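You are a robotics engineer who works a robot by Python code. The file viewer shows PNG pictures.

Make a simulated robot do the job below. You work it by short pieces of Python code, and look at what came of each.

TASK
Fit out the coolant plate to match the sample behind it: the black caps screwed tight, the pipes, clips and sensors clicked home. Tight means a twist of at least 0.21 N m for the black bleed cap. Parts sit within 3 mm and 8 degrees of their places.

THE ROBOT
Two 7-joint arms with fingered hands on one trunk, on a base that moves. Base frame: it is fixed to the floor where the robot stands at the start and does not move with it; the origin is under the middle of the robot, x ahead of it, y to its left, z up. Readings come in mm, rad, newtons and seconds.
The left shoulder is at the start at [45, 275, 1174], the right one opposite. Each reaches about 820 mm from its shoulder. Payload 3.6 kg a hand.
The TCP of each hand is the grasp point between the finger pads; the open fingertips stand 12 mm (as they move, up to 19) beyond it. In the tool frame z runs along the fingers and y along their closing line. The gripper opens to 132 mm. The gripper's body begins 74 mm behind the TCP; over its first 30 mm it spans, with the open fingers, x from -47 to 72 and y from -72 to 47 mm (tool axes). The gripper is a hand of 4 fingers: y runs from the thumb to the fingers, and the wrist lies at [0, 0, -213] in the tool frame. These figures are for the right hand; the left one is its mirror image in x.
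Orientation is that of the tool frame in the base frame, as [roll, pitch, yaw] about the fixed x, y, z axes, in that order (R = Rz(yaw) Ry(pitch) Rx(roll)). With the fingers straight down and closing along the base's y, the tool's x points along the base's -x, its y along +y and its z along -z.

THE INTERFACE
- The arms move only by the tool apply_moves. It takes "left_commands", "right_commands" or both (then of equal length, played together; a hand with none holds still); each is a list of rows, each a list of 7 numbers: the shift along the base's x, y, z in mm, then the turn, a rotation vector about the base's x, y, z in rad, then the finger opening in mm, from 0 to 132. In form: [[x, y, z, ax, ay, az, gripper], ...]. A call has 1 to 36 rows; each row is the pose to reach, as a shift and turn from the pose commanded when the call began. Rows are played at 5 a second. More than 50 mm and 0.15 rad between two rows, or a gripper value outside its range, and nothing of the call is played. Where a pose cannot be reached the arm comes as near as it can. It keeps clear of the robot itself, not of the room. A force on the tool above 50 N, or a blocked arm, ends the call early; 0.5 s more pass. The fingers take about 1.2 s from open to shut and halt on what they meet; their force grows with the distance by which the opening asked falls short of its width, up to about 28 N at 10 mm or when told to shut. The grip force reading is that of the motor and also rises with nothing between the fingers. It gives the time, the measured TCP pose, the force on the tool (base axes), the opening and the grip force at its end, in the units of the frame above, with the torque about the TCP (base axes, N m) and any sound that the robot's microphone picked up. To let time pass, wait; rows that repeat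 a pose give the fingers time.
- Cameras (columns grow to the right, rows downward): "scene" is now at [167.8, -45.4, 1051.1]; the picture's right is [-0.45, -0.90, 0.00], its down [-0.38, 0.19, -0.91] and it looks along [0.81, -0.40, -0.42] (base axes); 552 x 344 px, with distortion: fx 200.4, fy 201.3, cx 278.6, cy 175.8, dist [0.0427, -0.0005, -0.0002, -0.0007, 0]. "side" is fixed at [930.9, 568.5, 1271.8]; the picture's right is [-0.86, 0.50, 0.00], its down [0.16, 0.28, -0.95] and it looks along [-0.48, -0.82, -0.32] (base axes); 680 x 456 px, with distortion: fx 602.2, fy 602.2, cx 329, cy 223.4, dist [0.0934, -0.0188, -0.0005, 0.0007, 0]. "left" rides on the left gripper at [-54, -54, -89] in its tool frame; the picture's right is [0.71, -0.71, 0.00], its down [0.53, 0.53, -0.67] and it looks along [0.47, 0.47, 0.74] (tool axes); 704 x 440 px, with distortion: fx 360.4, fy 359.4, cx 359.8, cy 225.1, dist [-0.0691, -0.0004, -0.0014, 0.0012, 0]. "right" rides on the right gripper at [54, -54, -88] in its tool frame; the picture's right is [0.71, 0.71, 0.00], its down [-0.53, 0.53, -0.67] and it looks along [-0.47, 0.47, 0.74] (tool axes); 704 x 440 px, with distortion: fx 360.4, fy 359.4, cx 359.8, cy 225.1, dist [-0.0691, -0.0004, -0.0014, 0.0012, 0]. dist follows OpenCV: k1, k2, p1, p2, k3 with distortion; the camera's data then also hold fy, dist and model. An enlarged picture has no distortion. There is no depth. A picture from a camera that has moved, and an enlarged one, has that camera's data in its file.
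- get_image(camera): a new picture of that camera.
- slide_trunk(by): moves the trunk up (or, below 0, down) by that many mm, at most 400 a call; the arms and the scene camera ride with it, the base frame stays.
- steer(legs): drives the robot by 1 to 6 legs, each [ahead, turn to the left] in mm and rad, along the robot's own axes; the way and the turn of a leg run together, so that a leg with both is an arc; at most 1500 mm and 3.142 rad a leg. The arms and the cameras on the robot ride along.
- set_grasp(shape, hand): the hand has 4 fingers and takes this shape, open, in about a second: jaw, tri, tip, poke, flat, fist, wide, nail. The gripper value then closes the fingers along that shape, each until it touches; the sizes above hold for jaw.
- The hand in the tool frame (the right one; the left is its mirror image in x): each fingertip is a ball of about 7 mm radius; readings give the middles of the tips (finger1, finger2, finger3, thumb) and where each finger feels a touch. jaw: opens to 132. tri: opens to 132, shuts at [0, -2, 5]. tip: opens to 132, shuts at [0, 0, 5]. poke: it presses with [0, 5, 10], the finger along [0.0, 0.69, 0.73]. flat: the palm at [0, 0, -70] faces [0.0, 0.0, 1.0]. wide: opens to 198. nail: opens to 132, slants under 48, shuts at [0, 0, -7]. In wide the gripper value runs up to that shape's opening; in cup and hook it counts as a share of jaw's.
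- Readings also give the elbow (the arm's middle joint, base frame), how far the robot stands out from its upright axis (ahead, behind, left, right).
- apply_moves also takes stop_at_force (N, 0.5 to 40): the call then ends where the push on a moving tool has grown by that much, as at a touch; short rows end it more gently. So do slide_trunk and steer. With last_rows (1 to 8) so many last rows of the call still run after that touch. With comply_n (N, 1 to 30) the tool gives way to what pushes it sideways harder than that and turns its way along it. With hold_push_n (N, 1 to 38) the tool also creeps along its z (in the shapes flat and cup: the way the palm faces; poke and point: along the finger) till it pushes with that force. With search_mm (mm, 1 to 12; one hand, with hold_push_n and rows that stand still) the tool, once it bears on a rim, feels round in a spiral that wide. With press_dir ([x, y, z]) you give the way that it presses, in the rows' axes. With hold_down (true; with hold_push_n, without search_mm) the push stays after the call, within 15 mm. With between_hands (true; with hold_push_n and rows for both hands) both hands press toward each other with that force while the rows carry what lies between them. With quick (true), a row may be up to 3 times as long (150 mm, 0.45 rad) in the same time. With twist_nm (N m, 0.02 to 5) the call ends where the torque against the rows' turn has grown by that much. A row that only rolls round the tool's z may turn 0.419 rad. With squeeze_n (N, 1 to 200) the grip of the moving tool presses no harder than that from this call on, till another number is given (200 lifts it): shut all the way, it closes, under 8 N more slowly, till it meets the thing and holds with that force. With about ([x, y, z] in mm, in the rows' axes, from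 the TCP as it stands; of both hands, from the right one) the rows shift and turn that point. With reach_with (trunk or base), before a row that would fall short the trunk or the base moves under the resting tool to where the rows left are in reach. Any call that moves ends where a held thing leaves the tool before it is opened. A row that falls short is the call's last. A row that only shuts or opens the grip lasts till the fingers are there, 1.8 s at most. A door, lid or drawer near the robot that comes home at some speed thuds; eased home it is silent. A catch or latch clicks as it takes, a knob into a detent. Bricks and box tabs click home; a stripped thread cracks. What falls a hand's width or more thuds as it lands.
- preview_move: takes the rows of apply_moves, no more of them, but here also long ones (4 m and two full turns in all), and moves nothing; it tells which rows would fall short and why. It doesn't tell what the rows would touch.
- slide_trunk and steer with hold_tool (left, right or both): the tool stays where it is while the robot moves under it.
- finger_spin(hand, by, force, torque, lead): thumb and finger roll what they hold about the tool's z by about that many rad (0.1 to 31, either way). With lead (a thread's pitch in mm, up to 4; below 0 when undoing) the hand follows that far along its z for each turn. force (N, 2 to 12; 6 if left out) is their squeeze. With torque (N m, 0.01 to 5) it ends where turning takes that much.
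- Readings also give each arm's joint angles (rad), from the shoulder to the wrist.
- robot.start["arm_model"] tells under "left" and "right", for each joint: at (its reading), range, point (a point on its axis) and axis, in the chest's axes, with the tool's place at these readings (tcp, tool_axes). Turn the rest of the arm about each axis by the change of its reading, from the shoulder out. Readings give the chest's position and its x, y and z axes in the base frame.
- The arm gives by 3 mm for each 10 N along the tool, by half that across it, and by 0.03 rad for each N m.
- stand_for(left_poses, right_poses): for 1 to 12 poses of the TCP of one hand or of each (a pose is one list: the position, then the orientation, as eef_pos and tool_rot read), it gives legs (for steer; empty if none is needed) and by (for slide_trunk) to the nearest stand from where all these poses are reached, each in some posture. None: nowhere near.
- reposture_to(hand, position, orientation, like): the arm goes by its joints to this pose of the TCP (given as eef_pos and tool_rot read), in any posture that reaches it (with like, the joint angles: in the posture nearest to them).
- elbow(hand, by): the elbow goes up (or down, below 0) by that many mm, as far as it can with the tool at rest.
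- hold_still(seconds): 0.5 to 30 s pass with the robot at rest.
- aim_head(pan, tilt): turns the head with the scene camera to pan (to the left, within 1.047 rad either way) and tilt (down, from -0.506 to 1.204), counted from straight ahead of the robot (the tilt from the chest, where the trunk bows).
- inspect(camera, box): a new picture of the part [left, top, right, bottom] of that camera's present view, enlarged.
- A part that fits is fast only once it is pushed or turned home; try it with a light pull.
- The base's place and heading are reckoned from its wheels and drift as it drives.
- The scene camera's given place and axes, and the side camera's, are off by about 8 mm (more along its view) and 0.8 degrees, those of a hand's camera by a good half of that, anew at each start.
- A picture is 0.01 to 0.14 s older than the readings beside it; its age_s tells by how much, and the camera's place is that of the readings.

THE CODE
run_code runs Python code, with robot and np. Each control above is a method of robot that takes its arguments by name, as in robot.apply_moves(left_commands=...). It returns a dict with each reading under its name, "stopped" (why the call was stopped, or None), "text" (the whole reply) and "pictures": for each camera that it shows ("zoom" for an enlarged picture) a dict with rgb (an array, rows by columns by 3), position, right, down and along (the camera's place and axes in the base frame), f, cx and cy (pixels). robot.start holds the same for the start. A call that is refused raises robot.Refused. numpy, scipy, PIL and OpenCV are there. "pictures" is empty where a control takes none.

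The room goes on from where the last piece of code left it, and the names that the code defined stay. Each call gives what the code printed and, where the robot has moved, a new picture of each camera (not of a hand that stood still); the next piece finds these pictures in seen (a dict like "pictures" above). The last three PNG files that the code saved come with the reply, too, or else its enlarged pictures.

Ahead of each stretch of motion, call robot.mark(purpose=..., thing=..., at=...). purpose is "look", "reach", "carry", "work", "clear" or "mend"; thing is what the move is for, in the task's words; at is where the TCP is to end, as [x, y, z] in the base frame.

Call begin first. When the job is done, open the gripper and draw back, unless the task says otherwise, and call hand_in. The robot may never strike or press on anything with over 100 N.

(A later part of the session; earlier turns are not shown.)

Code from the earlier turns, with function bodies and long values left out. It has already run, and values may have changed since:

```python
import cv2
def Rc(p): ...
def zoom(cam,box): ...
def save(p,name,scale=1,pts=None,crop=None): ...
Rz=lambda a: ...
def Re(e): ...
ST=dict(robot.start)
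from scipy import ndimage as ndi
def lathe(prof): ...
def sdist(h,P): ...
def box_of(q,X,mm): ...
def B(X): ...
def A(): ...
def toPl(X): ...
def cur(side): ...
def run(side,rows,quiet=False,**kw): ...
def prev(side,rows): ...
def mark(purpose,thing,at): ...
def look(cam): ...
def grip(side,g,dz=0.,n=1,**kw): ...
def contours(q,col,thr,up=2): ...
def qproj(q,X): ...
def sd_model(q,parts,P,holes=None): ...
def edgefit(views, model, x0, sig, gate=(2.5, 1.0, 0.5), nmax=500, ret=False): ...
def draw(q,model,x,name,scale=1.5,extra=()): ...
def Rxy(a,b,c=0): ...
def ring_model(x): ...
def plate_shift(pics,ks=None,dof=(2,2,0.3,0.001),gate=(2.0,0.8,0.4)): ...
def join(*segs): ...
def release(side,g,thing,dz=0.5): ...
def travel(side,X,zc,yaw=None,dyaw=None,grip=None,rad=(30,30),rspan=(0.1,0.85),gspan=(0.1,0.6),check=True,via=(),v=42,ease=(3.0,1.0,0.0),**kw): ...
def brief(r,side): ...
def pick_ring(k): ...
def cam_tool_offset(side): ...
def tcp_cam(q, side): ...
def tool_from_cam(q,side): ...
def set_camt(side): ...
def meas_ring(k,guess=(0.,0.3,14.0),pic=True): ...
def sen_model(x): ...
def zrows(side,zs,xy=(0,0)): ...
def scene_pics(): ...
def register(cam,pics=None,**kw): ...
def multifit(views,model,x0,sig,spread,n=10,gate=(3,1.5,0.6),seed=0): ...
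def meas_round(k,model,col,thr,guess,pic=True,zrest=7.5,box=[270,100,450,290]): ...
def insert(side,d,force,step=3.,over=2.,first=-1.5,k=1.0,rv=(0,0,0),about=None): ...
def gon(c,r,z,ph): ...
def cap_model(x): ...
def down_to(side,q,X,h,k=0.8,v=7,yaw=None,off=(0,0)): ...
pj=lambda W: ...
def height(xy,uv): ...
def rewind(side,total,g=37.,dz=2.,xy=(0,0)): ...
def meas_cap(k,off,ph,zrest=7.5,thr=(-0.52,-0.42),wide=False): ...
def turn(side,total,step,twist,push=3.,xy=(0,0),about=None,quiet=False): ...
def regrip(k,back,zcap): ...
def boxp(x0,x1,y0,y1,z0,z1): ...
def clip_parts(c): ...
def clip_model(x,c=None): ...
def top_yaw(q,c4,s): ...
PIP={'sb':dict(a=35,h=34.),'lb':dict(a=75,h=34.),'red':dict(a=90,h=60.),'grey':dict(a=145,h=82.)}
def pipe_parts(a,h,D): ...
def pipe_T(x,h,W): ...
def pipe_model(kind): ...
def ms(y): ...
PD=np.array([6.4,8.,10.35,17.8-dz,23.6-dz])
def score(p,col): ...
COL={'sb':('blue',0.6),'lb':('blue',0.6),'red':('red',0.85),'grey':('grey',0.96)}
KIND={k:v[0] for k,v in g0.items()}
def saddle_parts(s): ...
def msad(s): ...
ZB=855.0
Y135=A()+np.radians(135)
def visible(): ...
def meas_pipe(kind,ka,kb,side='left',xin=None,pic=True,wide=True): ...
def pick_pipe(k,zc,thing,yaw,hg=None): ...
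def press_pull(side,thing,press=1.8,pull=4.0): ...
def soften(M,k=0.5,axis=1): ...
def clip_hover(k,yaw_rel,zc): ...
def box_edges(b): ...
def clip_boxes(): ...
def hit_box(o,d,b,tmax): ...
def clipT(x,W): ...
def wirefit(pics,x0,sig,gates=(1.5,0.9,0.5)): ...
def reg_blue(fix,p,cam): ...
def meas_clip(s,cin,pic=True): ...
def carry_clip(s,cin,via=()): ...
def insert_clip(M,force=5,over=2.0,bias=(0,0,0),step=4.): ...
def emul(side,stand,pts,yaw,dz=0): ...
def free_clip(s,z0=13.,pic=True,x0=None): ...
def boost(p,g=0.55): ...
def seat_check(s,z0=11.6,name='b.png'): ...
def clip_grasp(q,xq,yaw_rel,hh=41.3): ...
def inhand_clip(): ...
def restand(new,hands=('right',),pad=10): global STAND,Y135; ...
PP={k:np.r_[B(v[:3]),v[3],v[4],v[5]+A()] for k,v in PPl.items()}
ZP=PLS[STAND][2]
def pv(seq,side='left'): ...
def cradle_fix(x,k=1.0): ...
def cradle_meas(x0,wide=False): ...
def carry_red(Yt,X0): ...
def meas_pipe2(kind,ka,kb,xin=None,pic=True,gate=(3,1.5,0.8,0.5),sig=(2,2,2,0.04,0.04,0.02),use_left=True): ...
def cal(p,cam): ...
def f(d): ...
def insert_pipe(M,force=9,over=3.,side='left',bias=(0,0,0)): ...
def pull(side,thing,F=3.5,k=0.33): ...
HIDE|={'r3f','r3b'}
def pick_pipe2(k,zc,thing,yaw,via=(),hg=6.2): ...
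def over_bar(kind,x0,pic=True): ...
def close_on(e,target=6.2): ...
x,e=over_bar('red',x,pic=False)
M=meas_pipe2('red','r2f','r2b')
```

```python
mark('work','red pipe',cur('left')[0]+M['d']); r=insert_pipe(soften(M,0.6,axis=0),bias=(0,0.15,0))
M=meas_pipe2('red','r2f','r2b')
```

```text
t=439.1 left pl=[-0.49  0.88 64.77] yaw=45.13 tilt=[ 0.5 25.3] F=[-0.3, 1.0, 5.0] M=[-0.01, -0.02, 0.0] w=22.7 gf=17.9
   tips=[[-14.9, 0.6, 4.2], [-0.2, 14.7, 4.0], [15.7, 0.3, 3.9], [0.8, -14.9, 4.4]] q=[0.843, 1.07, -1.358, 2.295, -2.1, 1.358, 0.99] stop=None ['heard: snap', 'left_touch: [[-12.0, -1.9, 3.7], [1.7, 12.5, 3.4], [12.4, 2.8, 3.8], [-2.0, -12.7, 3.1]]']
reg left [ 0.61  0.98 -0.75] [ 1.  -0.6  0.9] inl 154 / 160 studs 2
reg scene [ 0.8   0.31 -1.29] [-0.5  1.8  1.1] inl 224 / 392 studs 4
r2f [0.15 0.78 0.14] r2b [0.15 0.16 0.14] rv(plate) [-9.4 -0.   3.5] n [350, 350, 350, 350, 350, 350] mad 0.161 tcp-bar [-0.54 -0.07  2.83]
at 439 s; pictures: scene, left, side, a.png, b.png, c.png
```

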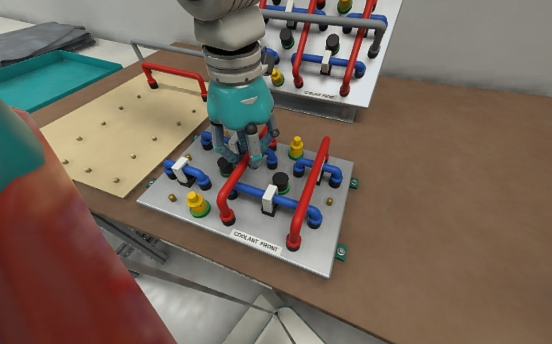

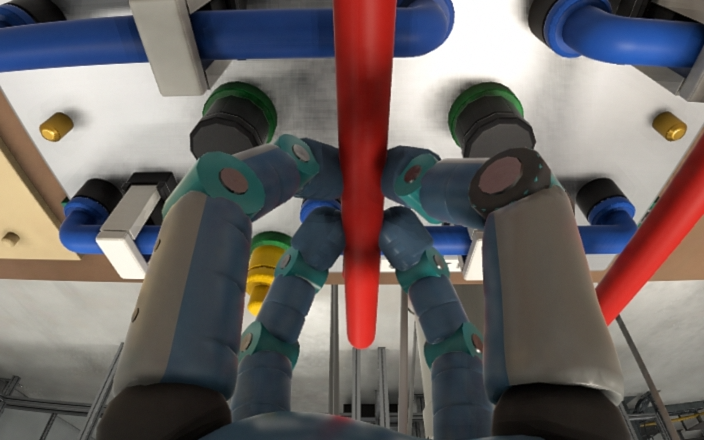

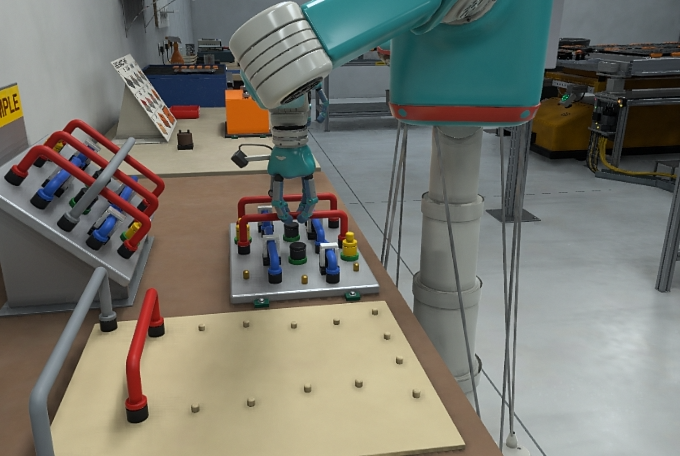

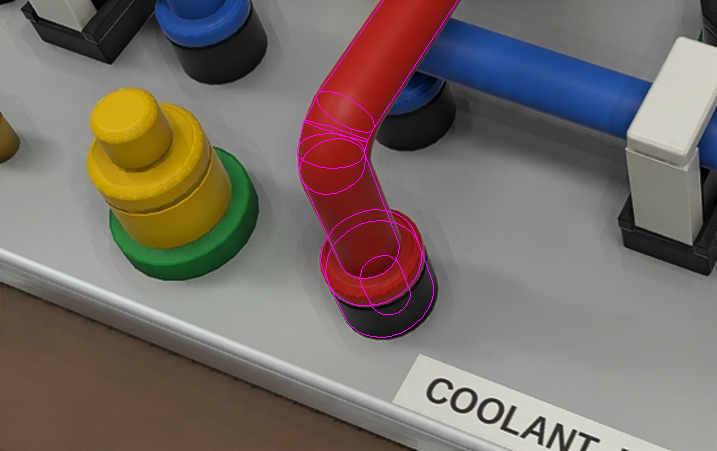

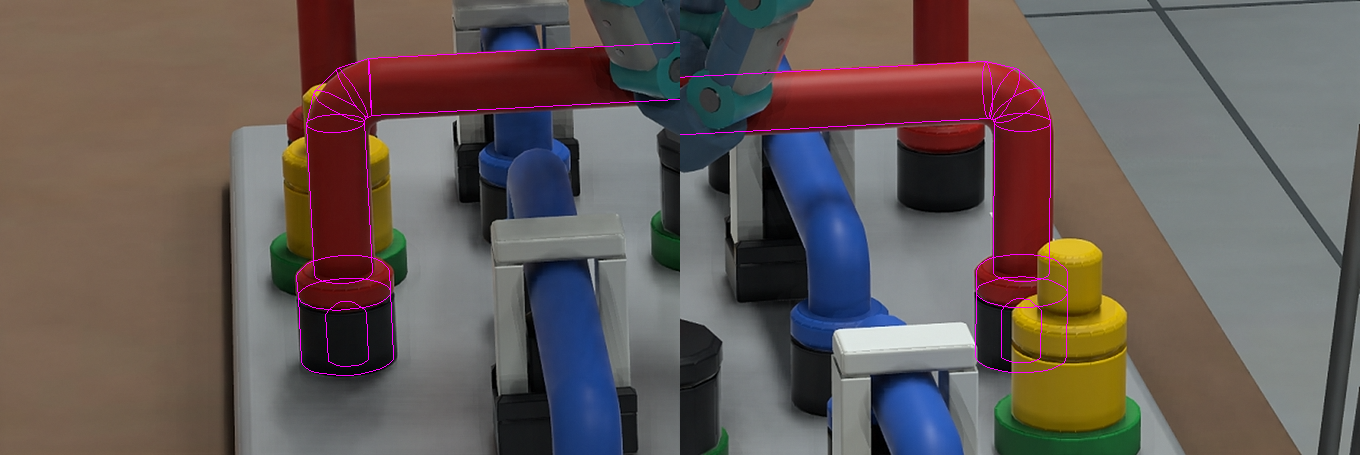

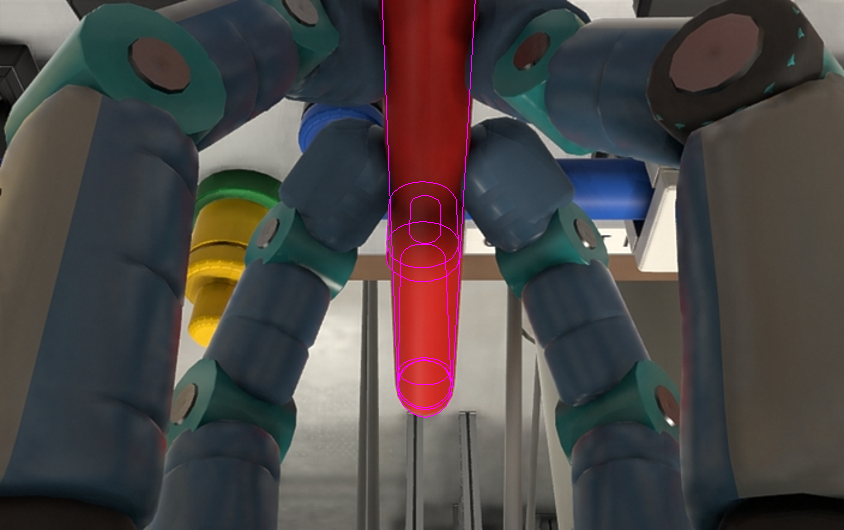

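```python
r=pull('left','red pipe',F=4.5,k=0.38); HIDE|={'r2f','r2b'}; M=meas_pipe2('red','r2f','r2b',xin=M['x'],pic=False)
zf=[toPl(f_)[2] for f_ in M['F']]
if r['left_mean force'][2]<-1.8 and max(zf)<0.9:
    r=release('left',38,'red pipe',dz=-0.8)
    x,e=pick_pipe2('rC',ZP+112,'red pipe',Y135,via=[B([110,190,112])])
```

```text
t=440.6 left pl=[ 0.15  0.06 67.87] yaw=45.13 tilt=[ 0.5 25.3] F=[-2.5, -1.7, -4.0] M=[-0.03, 0.01, 0.02] w=22.0 gf=18.5
   tips=[[-14.9, 0.6, 4.2], [-0.2, 14.7, 4.0], [15.7, 0.3, 3.9], [0.8, -14.9, 4.4]] q=[0.841, 1.072, -1.356, 2.299, -2.1, 1.358, 0.99] stop=None ['left_mean force: [-1.7, -1.3, -3.91]', 'left_touch: [[-11.7, -2.9, 3.5], [3.0, 12.3, 3.6], [12.3, 2.2, 4.8], [-1.2, -12.9, 4.5]]']
reg left [ 1.14 -0.51 -1.2 ] [-0.2 -0.6  0.3] inl 158 / 160 studs 2
reg scene [ 0.71  0.27 -1.3 ] [-0.3  1.7  1.1] inl 224 / 392 studs 4
r2f [0.15 0.67 0.21] r2b [ 0.15 -0.18  0.06] rv(plate) [-4.2 -0.8  4.7] n [350, 350, 350, 350, 350, 350] mad 0.146 tcp-bar [-0.61  0.14  3.47]
t=446.6 left pl=[217.86 342.14  82.07] yaw=135.04 tilt=[-3.5 -4.4] F=[-0.3, 0.3, -0.4] M=[-0.01, 0.0, 0.01] w=37.7 gf=0.0
   tips=[[-26.3, -0.4, 5.6], [0.1, 26.3, 5.0], [26.0, 0.3, 6.3], [-0.2, -25.7, 4.3]] q=[0.661, 1.534, -1.176, 1.333, -1.396, 1.04, 1.033] stop=None []
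pipe seen [215.32 340.79 -11.73] model [216.86 341.8  -11.93] yaw 90.19 0.101
corr [ -2.43   1.11 -23.07]
pipe [215.17 340.63 -12.4 ] z-ZB -0.47 tcp over bar: cam [0.63 1.9  5.6 ] reading [-0.52  1.76  6.37] 0.132 [500, 500, 500, 500]
at 448 s; pictures: scene, left, side, a.png, b.png, c.png
```

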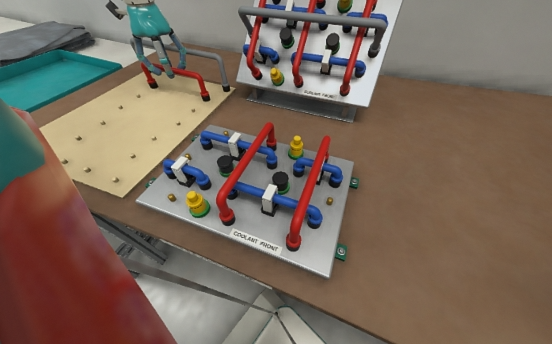

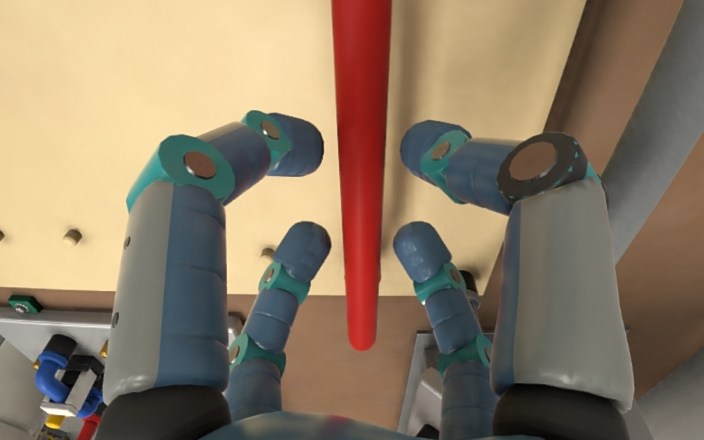

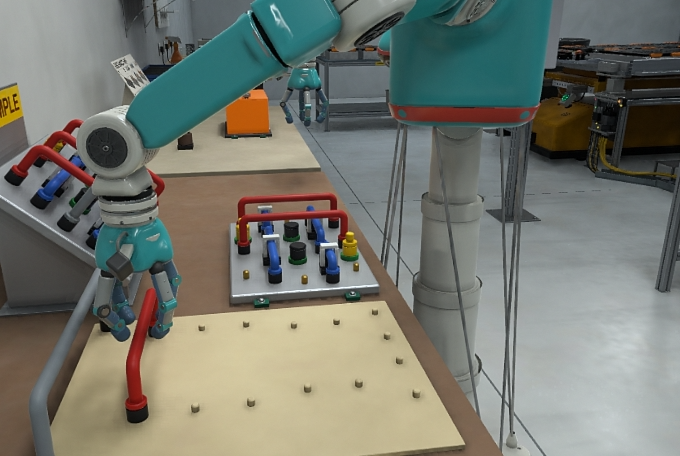

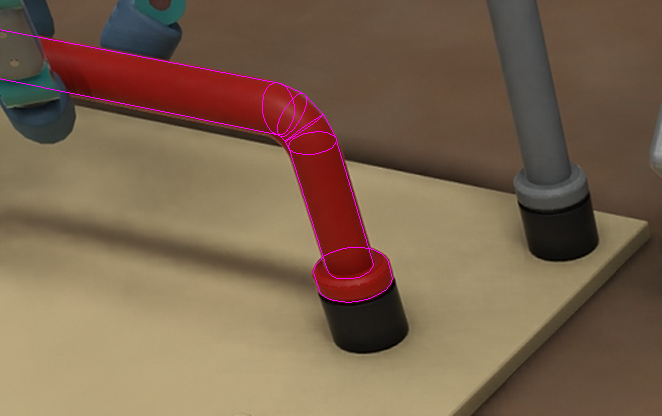

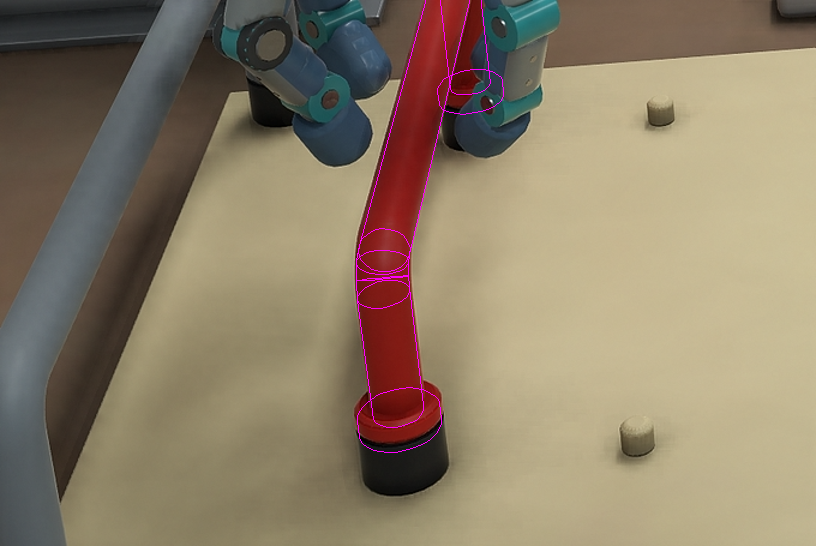

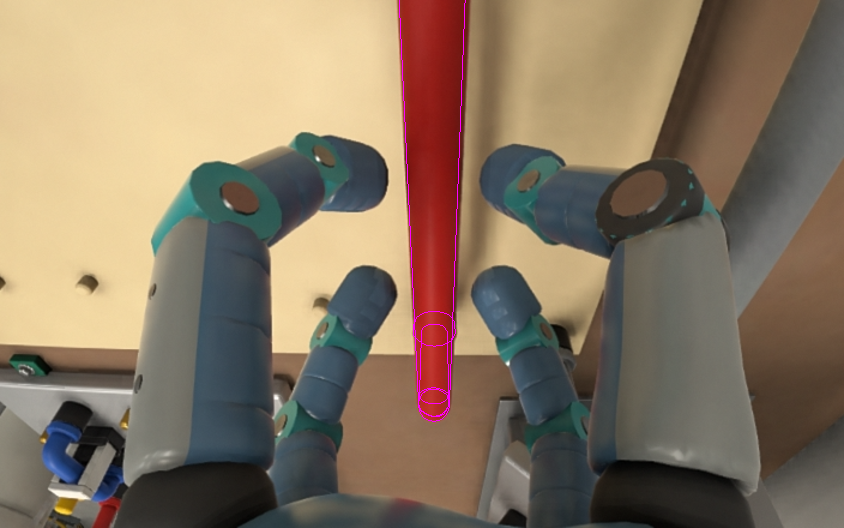

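```python
r=close_on(e,6.6); x,e=over_bar('red',x,pic=False)
if r['left_finger_force']>10 and 3.2<e[2]<7.5 and r.get('left_touch') is not None:
    r=carry_red(110,215); M=meas_pipe2('red','r1f','r1b')
```

```text
t=449.4 left pl=[215.59 341.89  57.97] yaw=134.98 tilt=[-1.4  3.3] F=[-0.3, -0.4, -1.0] M=[-0.01, -0.02, -0.01] w=22.1 gf=14.1
   tips=[[-16.6, -0.2, 3.6], [-0.6, 16.2, 3.6], [15.3, -0.4, 3.7], [0.2, -14.7, 4.7]] q=[0.639, 1.485, -1.185, 1.288, -1.401, 1.012, 1.021] stop=None ['left_mean force: [0.15, -0.32, -0.05]', 'left_touch: [[-13.6, -2.9, 4.0], [3.2, 13.1, 3.7], [13.0, 3.0, 3.3], [-3.7, -12.4, 4.6]]']
pipe [214.84 340.75 -10.12] z-ZB 1.81 tcp over bar: cam [ 0.26 -0.14  3.75] reading [0.76 1.14 3.89] 0.143 [500, 500, 500, 479]
t=455.6 left pl=[ -0.43 109.85  89.37] yaw=44.63 tilt=[ 1.8 -5.7] F=[-0.3, -0.5, -0.3] M=[-0.01, 0.0, 0.01] w=23.3 gf=18.3
   tips=[[-16.0, 0.5, 3.9], [0.0, 14.7, 4.1], [14.2, -0.1, 3.4], [0.3, -14.0, 2.8]] q=[0.065, 1.19, -0.511, 2.428, -2.154, 1.592, 0.531] stop=None ['left_touch: [[-12.1, -4.0, 2.4], [2.1, 11.9, 2.7], [11.7, 2.5, 3.1], [-1.3, -12.0, 3.1]]']
reg left [ 2.35 -0.44 -0.45] [-0.3 -0.8 -0.2] inl 50 / 80 studs 1
reg scene [ 0.74  0.39 -1.07] [-0.2  2.1  1.2] inl 211 / 404 studs 4
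r1f [-1.13 -0.66 20.71] r1b [-1.14 -2.29 20.97] rv(plate) [12.3  1.4  9.1] n [350, 350, 350, 350, 350, 350] mad 0.113 tcp-bar [-0.39 -0.08  3.57]
at 456 s; pictures: scene, left, side, a.png, b.png, c.png
```

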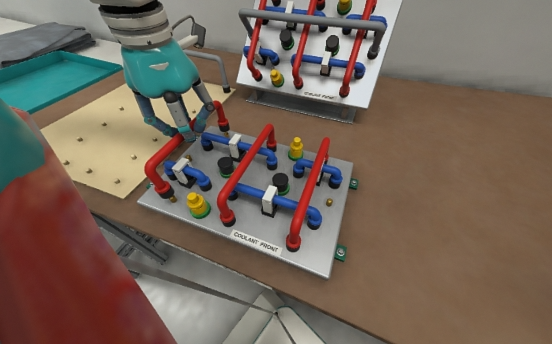

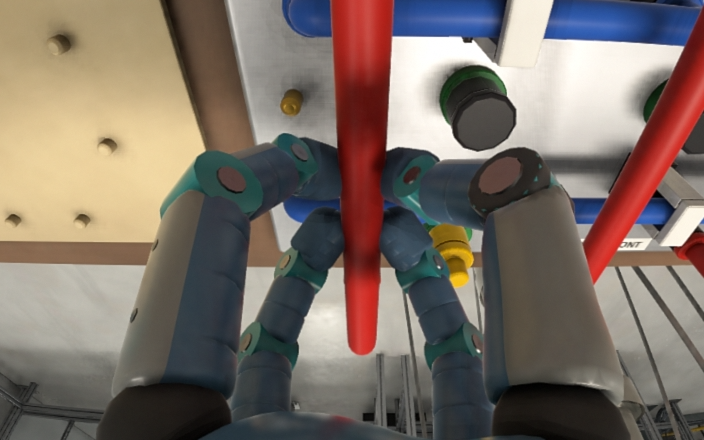

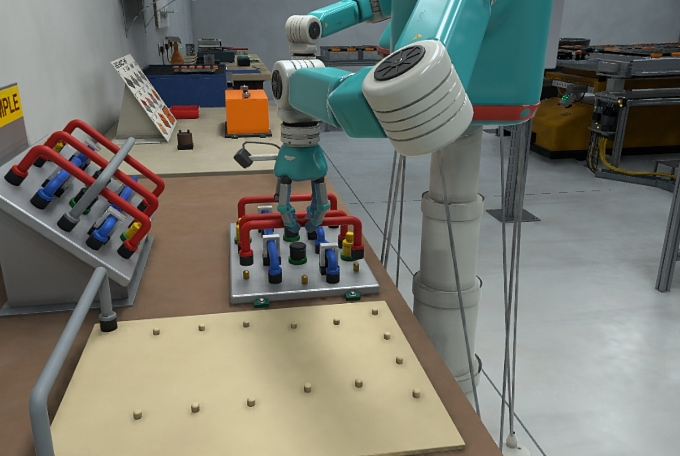

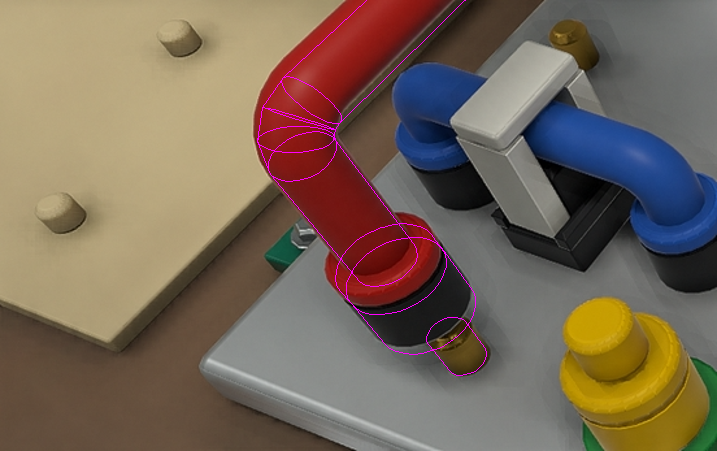

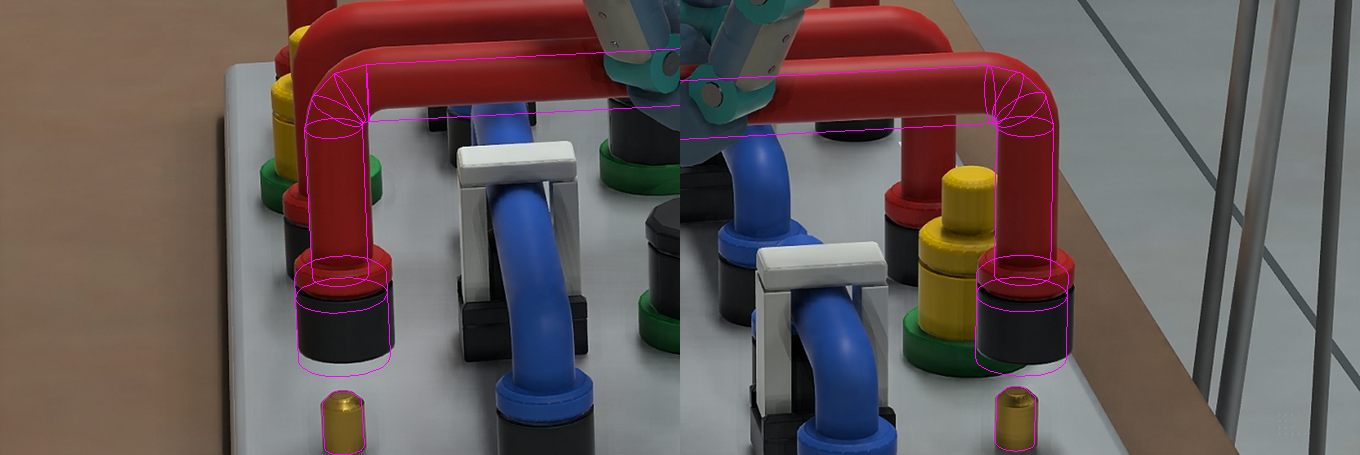

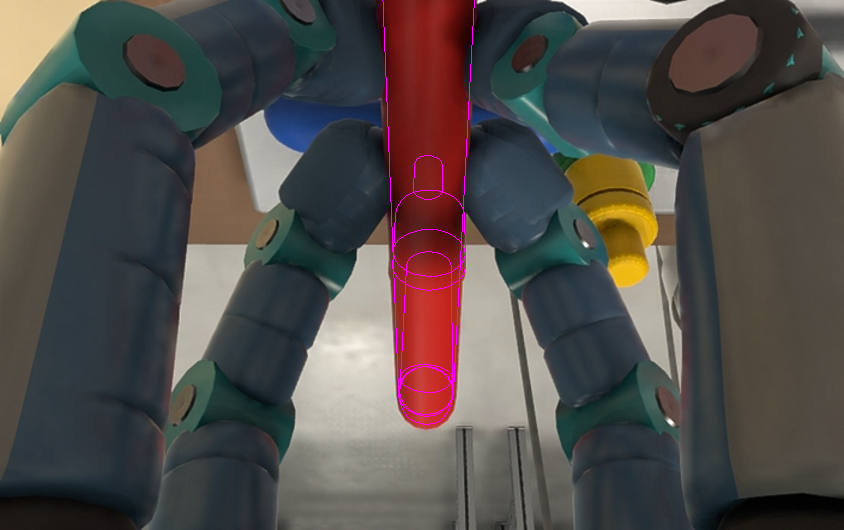

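```python
x0=M['x'].copy(); x0[2]+=3; M=meas_pipe2('red','r1f','r1b',xin=x0,use_left=False); print(ST['left_elbow'],toPl(ST['left_elbow']))
```

```text
reg left [ 2.45 -0.45 -0.51] [-0.3 -0.8 -0.2] inl 50 / 80 studs 1
reg scene [ 0.75  0.41 -1.03] [-0.1  2.2  1.1] inl 208 / 404 studs 4
r1f [-1.07 -0.26 23.83] r1b [-1.07 -1.85 24.43] rv(plate) [4.4 3.3 8.8] n [350, 350, 350, 350] mad 0.099 tcp-bar [-0.42 -0.02  0.33]
[507.6, 54.8, 1183.8] [-97.07 380.24 316.87]
at 456 s; pictures: a.png, b.png, c.png
```

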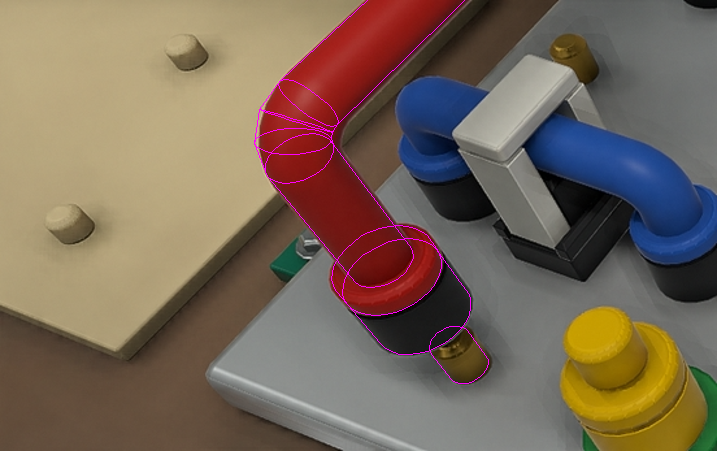

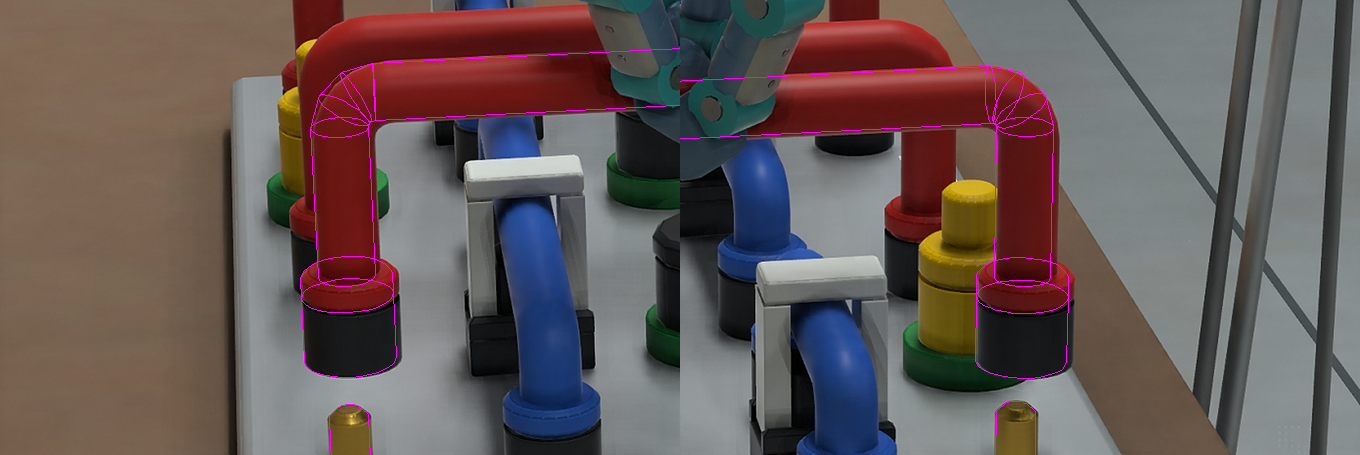

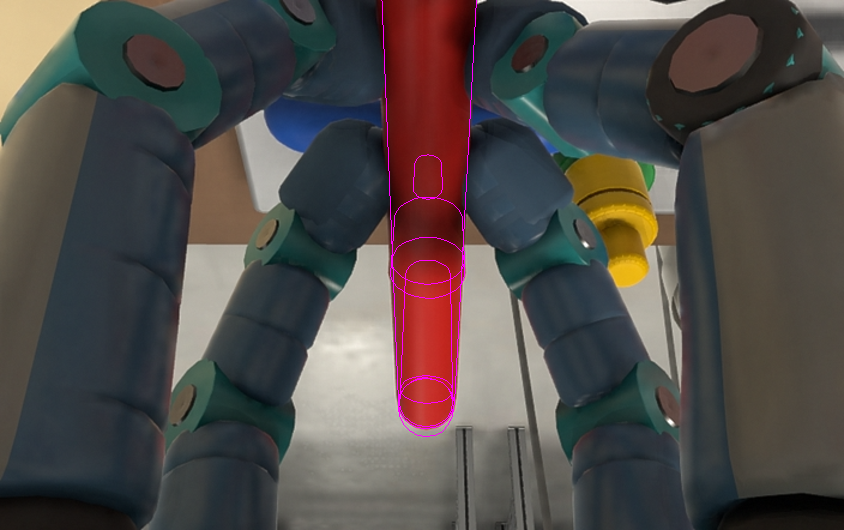

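```python
mark('work','red pipe',cur('left')[0]+M['d']); r=insert_pipe(soften(M,0.6,axis=0),bias=(0.2,0.1,0),over=3.5)
x0=np.r_[B([0,110,0.5]),0,0,A()]; M=meas_pipe2('red','r1f','r1b',xin=x0,use_left=False)
```

```text
t=458.5 left pl=[  0.51 108.29  63.37] yaw=45.14 tilt=[ 2.2 -8.9] F=[0.9, 1.0, 7.9] M=[0.03, 0.03, 0.01] w=23.6 gf=18.5
   tips=[[-14.6, 0.0, 3.5], [-0.4, 15.5, 2.9], [13.3, -0.1, 3.0], [0.3, -14.0, 2.8]] q=[0.047, 1.154, -0.559, 2.37, -2.227, 1.55, 0.506] stop=None ['heard: snap', 'left_touch: [[-12.0, -2.0, 2.2], [2.4, 12.2, 2.0], [11.8, 1.9, 1.8], [-2.3, -12.3, 2.0]]']
reg left [ 0.41  1.04 -0.04] [ 0.3 -0.1 -0.1] inl 48 / 80 studs 1
reg scene [ 0.45  0.47 -1.23] [-0.7  1.1  1. ] inl 88 / 160 studs 2
r1f [ 0.13 -0.28  0.22] r1b [ 0.13 -0.78 -0.04] rv(plate) [-2.5 -1.4  2.8] n [350, 350, 350, 350] mad 0.149 tcp-bar [ 0.46 -0.35  0.67]
at 459 s; pictures: scene, left, side, a.png, b.png, c.png
```

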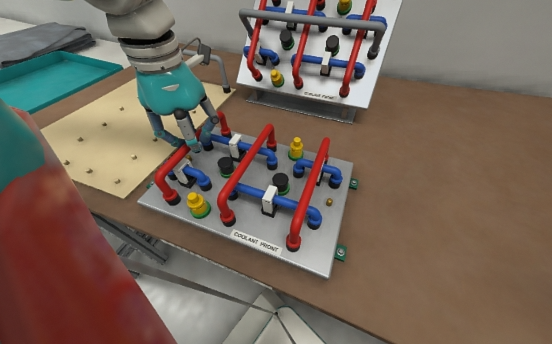

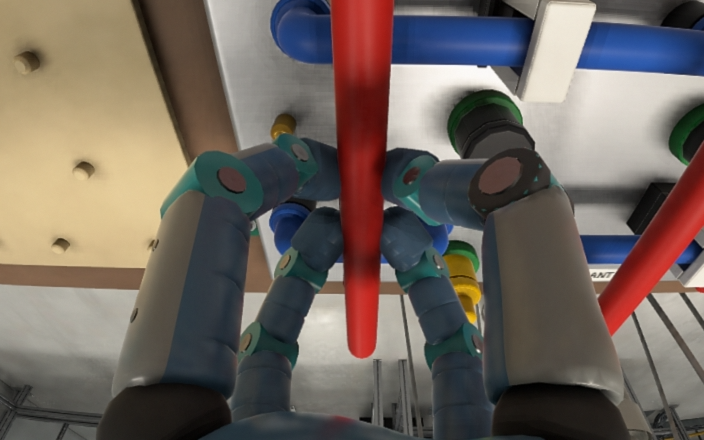

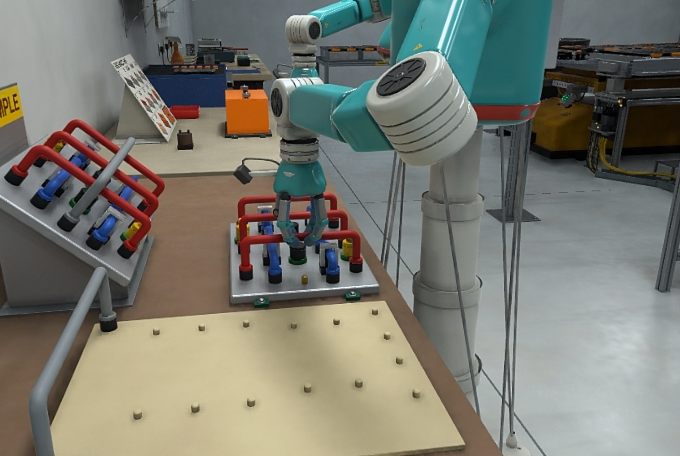

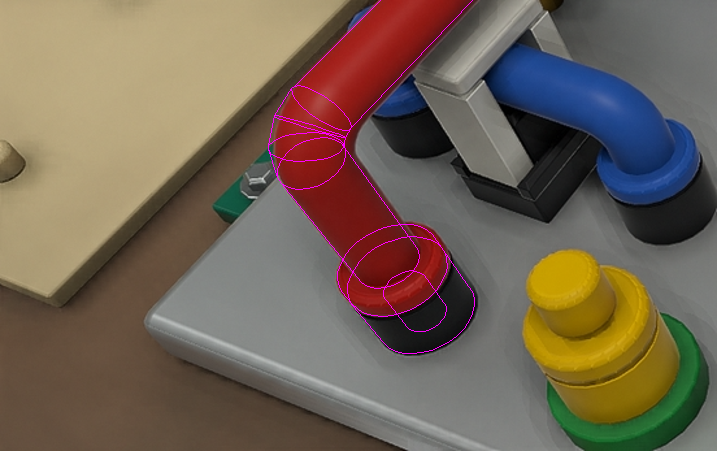

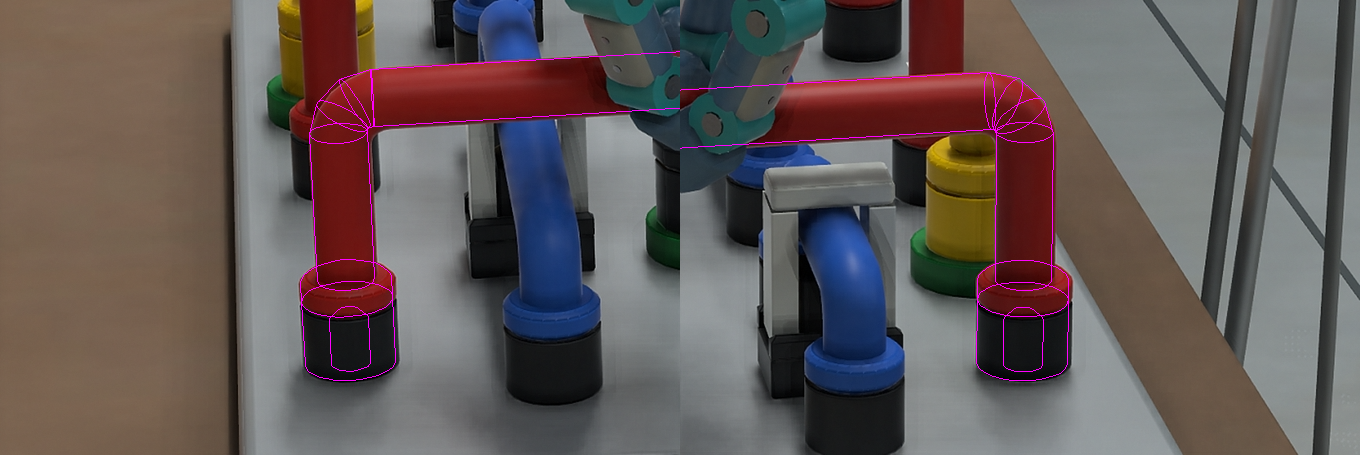

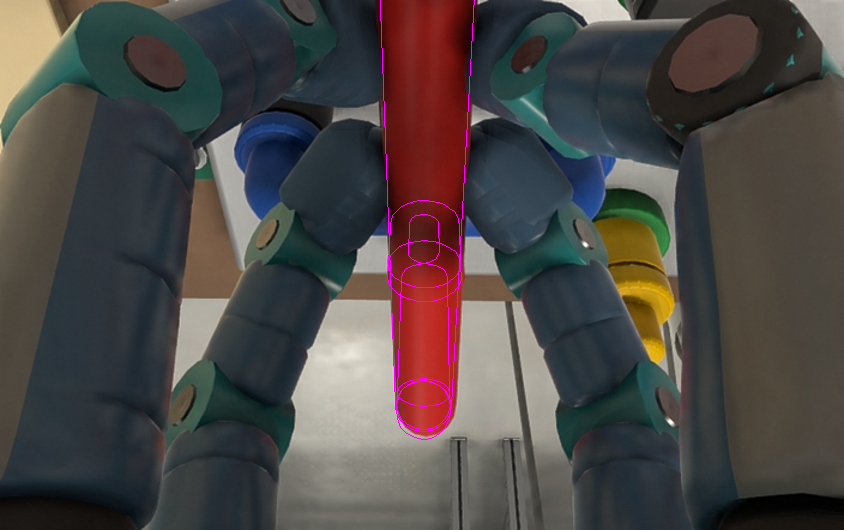

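```python
r=pull('left','red pipe',F=4.5,k=0.36); M=meas_pipe2('red','r1f','r1b',xin=M['x'],pic=False,use_left=False); HIDE|={'r1f','r1b'}
look('scene'); save(look('side'),'a.png')
```

```text
t=459.6 left pl=[  1.06 110.44  64.17] yaw=45.14 tilt=[ 1.9 -5.7] F=[1.5, -1.5, -4.4] M=[0.0, 0.0, 0.01] w=23.6 gf=17.8
   tips=[[-14.6, 0.0, 3.5], [-0.4, 15.5, 2.9], [13.3, -0.1, 3.0], [0.3, -14.0, 2.8]] q=[0.045, 1.157, -0.555, 2.374, -2.22, 1.55, 0.506] stop=None ['left_mean force: [1.53, -0.94, -3.67]', 'left_touch: [[-11.9, -2.8, 3.4], [1.4, 11.7, 3.1], [11.9, 1.6, 2.9], [-2.0, -12.8, 2.4]]']
reg left [0.26 0.74 0.01] [ 0.2  0.  -0.1] inl 50 / 80 studs 1
reg scene [ 0.24  0.45 -1.06] [-0.5  1.1  1. ] inl 96 / 172 studs 2
r1f [ 0.53 -0.25  0.13] r1b [ 0.53 -0.49 -0.1 ] rv(plate) [ 4.7 -1.3  1.3] n [350, 350, 350, 350] mad 0.126 tcp-bar [-0.08 -0.25  1.38]
at 460 s; pictures: scene, side, a.png
```

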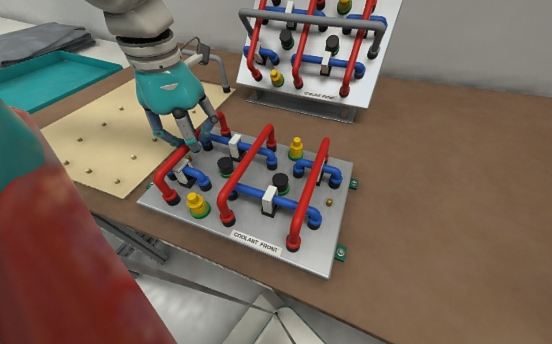

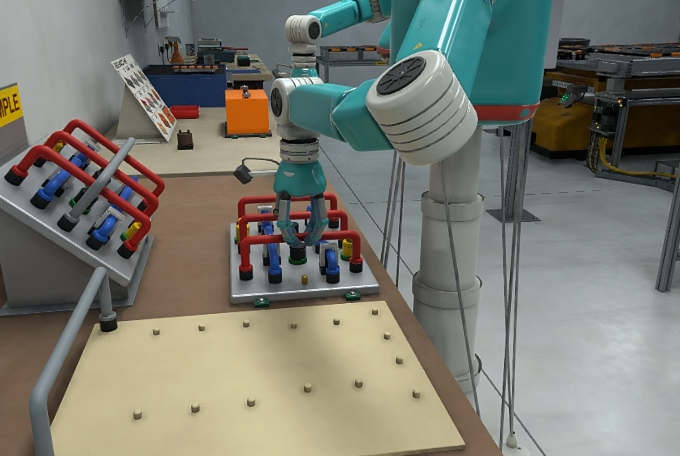

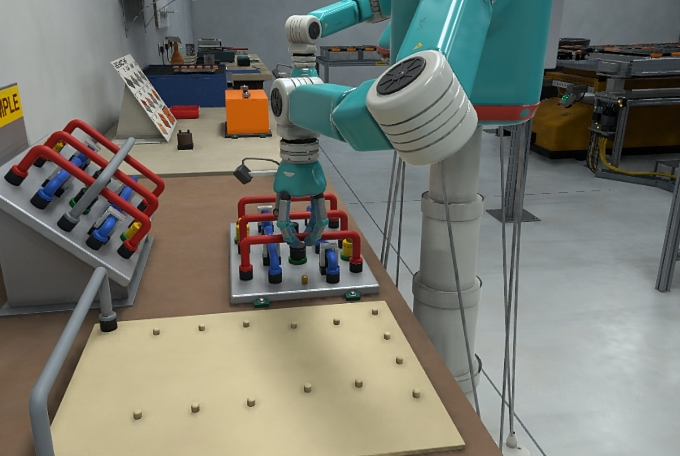

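```python
def grey_model(x):
    h=PIP['grey']['h']; a=PIP['grey']['a']
    return [pipe_T(x,h,W) for W in GPARTS()],None
def GPARTS():
    h=PIP['grey']['h']; a=PIP['grey']['a']
    return pipe_parts(a,h,PD)+[lathe([(10.35,0),(10.35,15.6)])+[s*a,0,0] for s in (-1,1)]
def silfit(pics,parts,h,x0,sig,gates=(3,1.5,0.8,0.5),step=1.5,show=False):
    x0=np.array(x0,float); x=x0.copy(); sig=np.array(sig,float); G=[]
    for q in pics:
        a=cv2.GaussianBlur(q['rgb'].astype(np.float32),(0,0),0.8)
        fing=cv2.dilate((((a[...,2]-a[...,0])/(a.sum(2)+30)*3>0.36)|((a[...,1]-a[...,0])/(a.sum(2)+30)*3>0.36)).astype(np.uint8),np.ones((3,3),np.uint8))
        G.append((np.log(a+12),fing))
    for g in gates:
        obs=[]
        for q,(lg,fing) in zip(pics,G):
            Ws=[pipe_T(x,h,W) for W in parts]; Pm=[];Nn=[];Uv=[];Wt=[];Ss=[]; hs=[]
            for W in Ws:
                Y=(W-q['position'])@Rc(q).T
                if Y[:,2].min()<15 or (np.hypot(Y[:,0],Y[:,1])/Y[:,2]).max()>1.6: hs.append(None); continue
                uv=qproj(q,W); idx=cv2.convexHull(uv.astype(np.float32),returnPoints=False)[:,0]; hs.append((uv,idx))
            for j,hj in enumerate(hs):
                if hj is None: continue
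                uv,idx=hj; c=uv[idx].mean(0)
                for i0,i1 in zip(idx,np.roll(idx,-1)):
                    L=np.linalg.norm(parts[j][i1]-parts[j][i0]); e=uv[i1]-uv[i0]
                    if np.linalg.norm(e)<0.5: continue
                    n=np.array([e[1],-e[0]])/np.linalg.norm(e); n*=np.sign((uv[i0]-c)@n); k=max(1,int(L/(step*(2 if L>30 else 1))))
                    pts=parts[j][i0]+np.outer((np.arange(k)+.5)/k,parts[j][i1]-parts[j][i0]); Wp=pipe_T(x,h,pts); U=qproj(q,Wp); S_=((Wp-q['position'])@q['along'])/q['f']
                    ok=(U[:,0]>4)&(U[:,0]<lg.shape[1]-5)&(U[:,1]>4)&(U[:,1]<lg.shape[0]-5)
                    for j2,h2 in enumerate(hs):
                        if j2!=j and h2 is not None and ok.any(): ok&=sdist(h2[0][h2[1]],U+np.outer(0.5/S_,n))>0
                    for pt,u,s in zip(pts[ok],U[ok],S_[ok]):
                        ks=np.arange(-g/s-1.25,g/s+1.26,0.25); S=(u+np.outer(ks,n))[:,::-1].T
                        if ndi.map_coordinates(fing,S,order=0,mode='nearest')[ks<0].mean()>0.5: continue
                        pr=np.array([ndi.map_coordinates(lg[...,c_],S,order=1,mode='nearest') for c_ in range(3)]).T; gr=np.linalg.norm(pr[8:]-pr[:-8],axis=1); kk=ks[4:-4]
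                        i=np.argmax(gr*np.exp(-0.5*(kk*s/g)**2))
                        if gr[i]<0.08 or i==0 or i==len(gr)-1: continue
                        Pm.append(pt);Nn.append(n);Uv.append(u+kk[i]*n);Wt.append(min(1,gr[i]/0.3));Ss.append(s)
            if Pm: obs.append((q,np.array(Pm),np.array(Nn),np.array(Uv),np.array(Wt),np.array(Ss)))
        f=lambda x:np.concatenate([((qproj(q,pipe_T(x,h,Pm))-Uv)*Nn).sum(1)*s for q,Pm,Nn,Uv,Wt,s in obs]); W0=np.concatenate([o[4] for o in obs])
        for it in range(5):
            r=f(x); hh=np.r_[[.03]*3,[.0005]*3]; J=np.array([(f(x+np.eye(6)[i]*hh[i])-r)/hh[i] for i in range(6)]).T
            w=W0/(1+(r/(g/2.5))**2)**2/0.2**2/4; Hs=J.T@(J*w[:,None])+np.diag(1/sig**2); x=x-np.linalg.solve(Hs,J.T@(w*r)+(x-x0)/sig**2)
    return x,dict(n=[len(o[1]) for o in obs],mad=round(float(np.median(np.abs(f(x)))),3),sd=np.round(np.sqrt(np.diag(np.linalg.inv(Hs))),3))
def GP():
    h=PIP['grey']['h']; a=PIP['grey']['a']; P_=GPARTS(); bar=P_[0]; n=len(bar)//2; segs=[]
    for t0,t1 in zip(np.linspace(0,1,7)[:-1],np.linspace(0,1,7)[1:]): segs.append(np.vstack([bar[:n]*(1-t)+bar[n:]*t for t in (t0,t1)]))
    return segs+P_[1:]
def grey_views(x0,hand=True,side=True):
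    h=86.; qs=cal(look('scene'),'scene'); qd=cal(look('side'),'side')
    zs=[cal(zoom('scene',box_of(qs,pipe_T(x0,h,[s*125,0,h*0.55])[0],75)),'scene') for s in (-1,1)]
    zd=[cal(zoom('side',[10,255,190,450]),'side')] if side else []
    return zs,zd,([cal(look('left'),'left')] if hand else [])
XG=PP['G'].copy(); XG[2]=ZB; zs,zd,_=grey_views(XG,hand=False)
xg,info=silfit(zs+zd,GP(),86.,XG,[2,2,1,.003,.003,.01]); print(toPl(xg[:3]),xg[2]-ZB,np.degrees(xg[5]-A()),info)
draw(zs[0],grey_model,xg,'a.png',1.3); draw(zs[1],grey_model,xg,'b.png',1.3); draw(zd[0],grey_model,xg,'c.png',1.3)
```

```text
[280.43 368.38 -10.14] 1.7908168017344224 89.98206111481811 {'n': [156, 72, 302], 'mad': 0.151, 'sd': array([0.07, 0.08, 0.07, 0.  , 0.  , 0.  ])}
at 460 s; pictures: a.png, b.png, c.png
```

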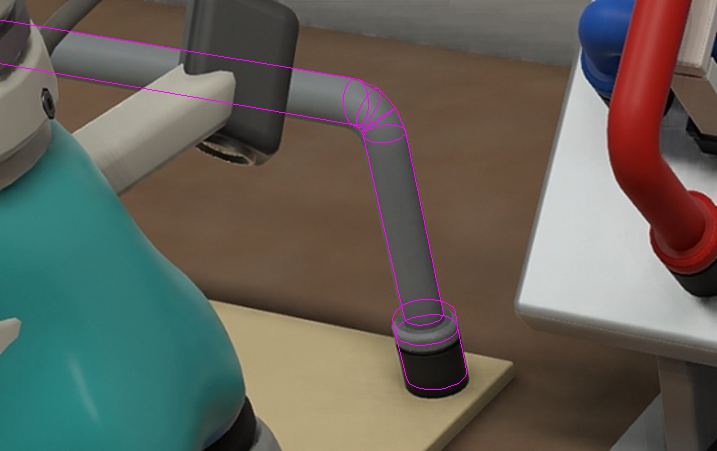

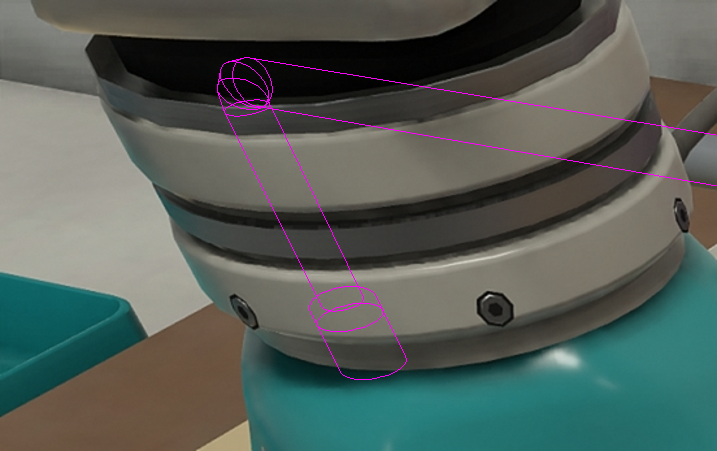

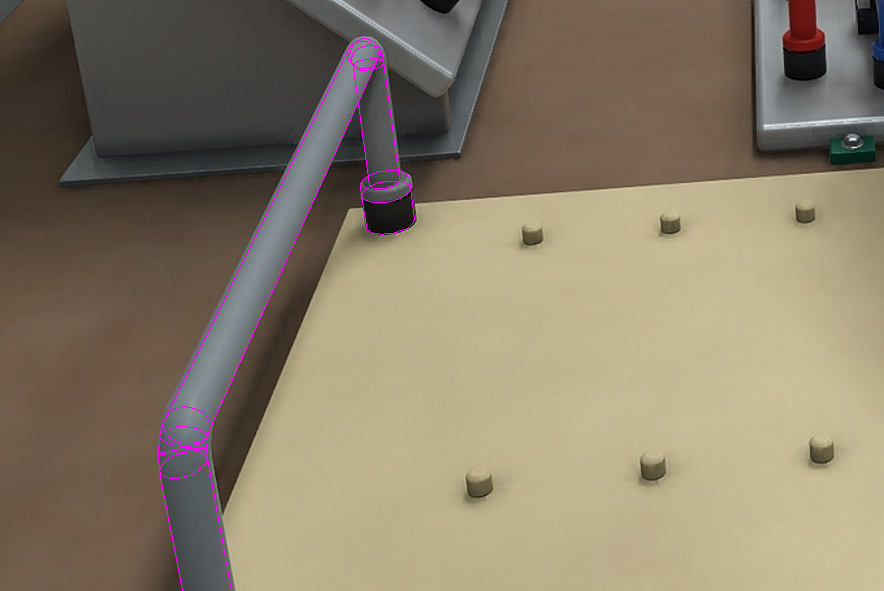

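```python
r=release('left',38,'red pipe',dz=-0.8)
PIP['grey']['h']=88.; XG=np.r_[B([281,367.5,0])[:2],ZB,0,0,A()+np.pi/2]; Y45=A()+np.radians(45)
mark('reach','grey pipe',XG[:3]+[0,0,88+6.3])
travel('left',XG[:3]+[0,0,88+30],ZP+125,yaw=Y45,grip=38,rad=(18,18),ease=(2.0,0.0),via=[B([130,260,125])])
zs,zd,ql=grey_views(XG); res=[]
for h in (86,87,88,89,90):
    PIP['grey']['h']=float(h); x0=XG.copy(); x0[2]+=88-h-0.2*(88-h)
    xg,info=silfit(zs+zd+ql,GP(),float(h),x0,[2,2,1.5,.005,.003,.01]); print(h,toPl(xg[:3]),round(xg[2]-ZB,2),round(np.degrees(xg[5]-A()),2),info); res.append((info['mad'],h,xg))
_,h,xg=min(res,key=lambda t:t[0]); PIP['grey']['h']=float(h); print(h)
draw(zs[0],grey_model,xg,'a.png',1.3); draw(zs[1],grey_model,xg,'b.png',1.3); draw(ql[0],grey_model,xg,'c.png',1.3)
```

```text
t=465.5 left pl=[279.01 366.7  106.07] yaw=45.14 tilt=[-0.3  2.1] F=[0.4, 0.3, 0.7] M=[0.02, -0.01, 0.01] w=39.8 gf=0.1
   tips=[[-24.6, 0.1, 4.5], [-0.5, 25.2, 5.4], [26.1, -0.2, 4.7], [-0.8, -25.7, 4.9]] q=[0.557, 1.196, -0.463, 0.874, -1.843, 1.461, -0.787] stop=None []
86 [280.59 368.58 -10.27] 1.66 90.02 {'n': [195, 195, 199, 232], 'mad': 0.16, 'sd': array([0.05, 0.06, 0.04, 0.  , 0.  , 0.  ])}
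87 [280.59 368.69 -11.26] 0.67 90.02 {'n': [202, 204, 195, 233], 'mad': 0.179, 'sd': array([0.05, 0.06, 0.04, 0.  , 0.  , 0.  ])}
88 [280.57 368.84 -12.27] -0.34 90.0 {'n': [204, 210, 191, 237], 'mad': 0.175, 'sd': array([0.05, 0.06, 0.04, 0.  , 0.  , 0.  ])}
89 [280.56 368.93 -13.2 ] -1.27 90.05 {'n': [215, 181, 203, 261], 'mad': 0.179, 'sd': array([0.05, 0.06, 0.04, 0.  , 0.  , 0.  ])}
90 [280.55 369.17 -14.12] -2.19 90.14 {'n': [204, 169, 203, 271], 'mad': 0.189, 'sd': array([0.05, 0.07, 0.04, 0.  , 0.  , 0.  ])}
86
at 465 s; pictures: scene, left, side, a.png, b.png, c.png
```

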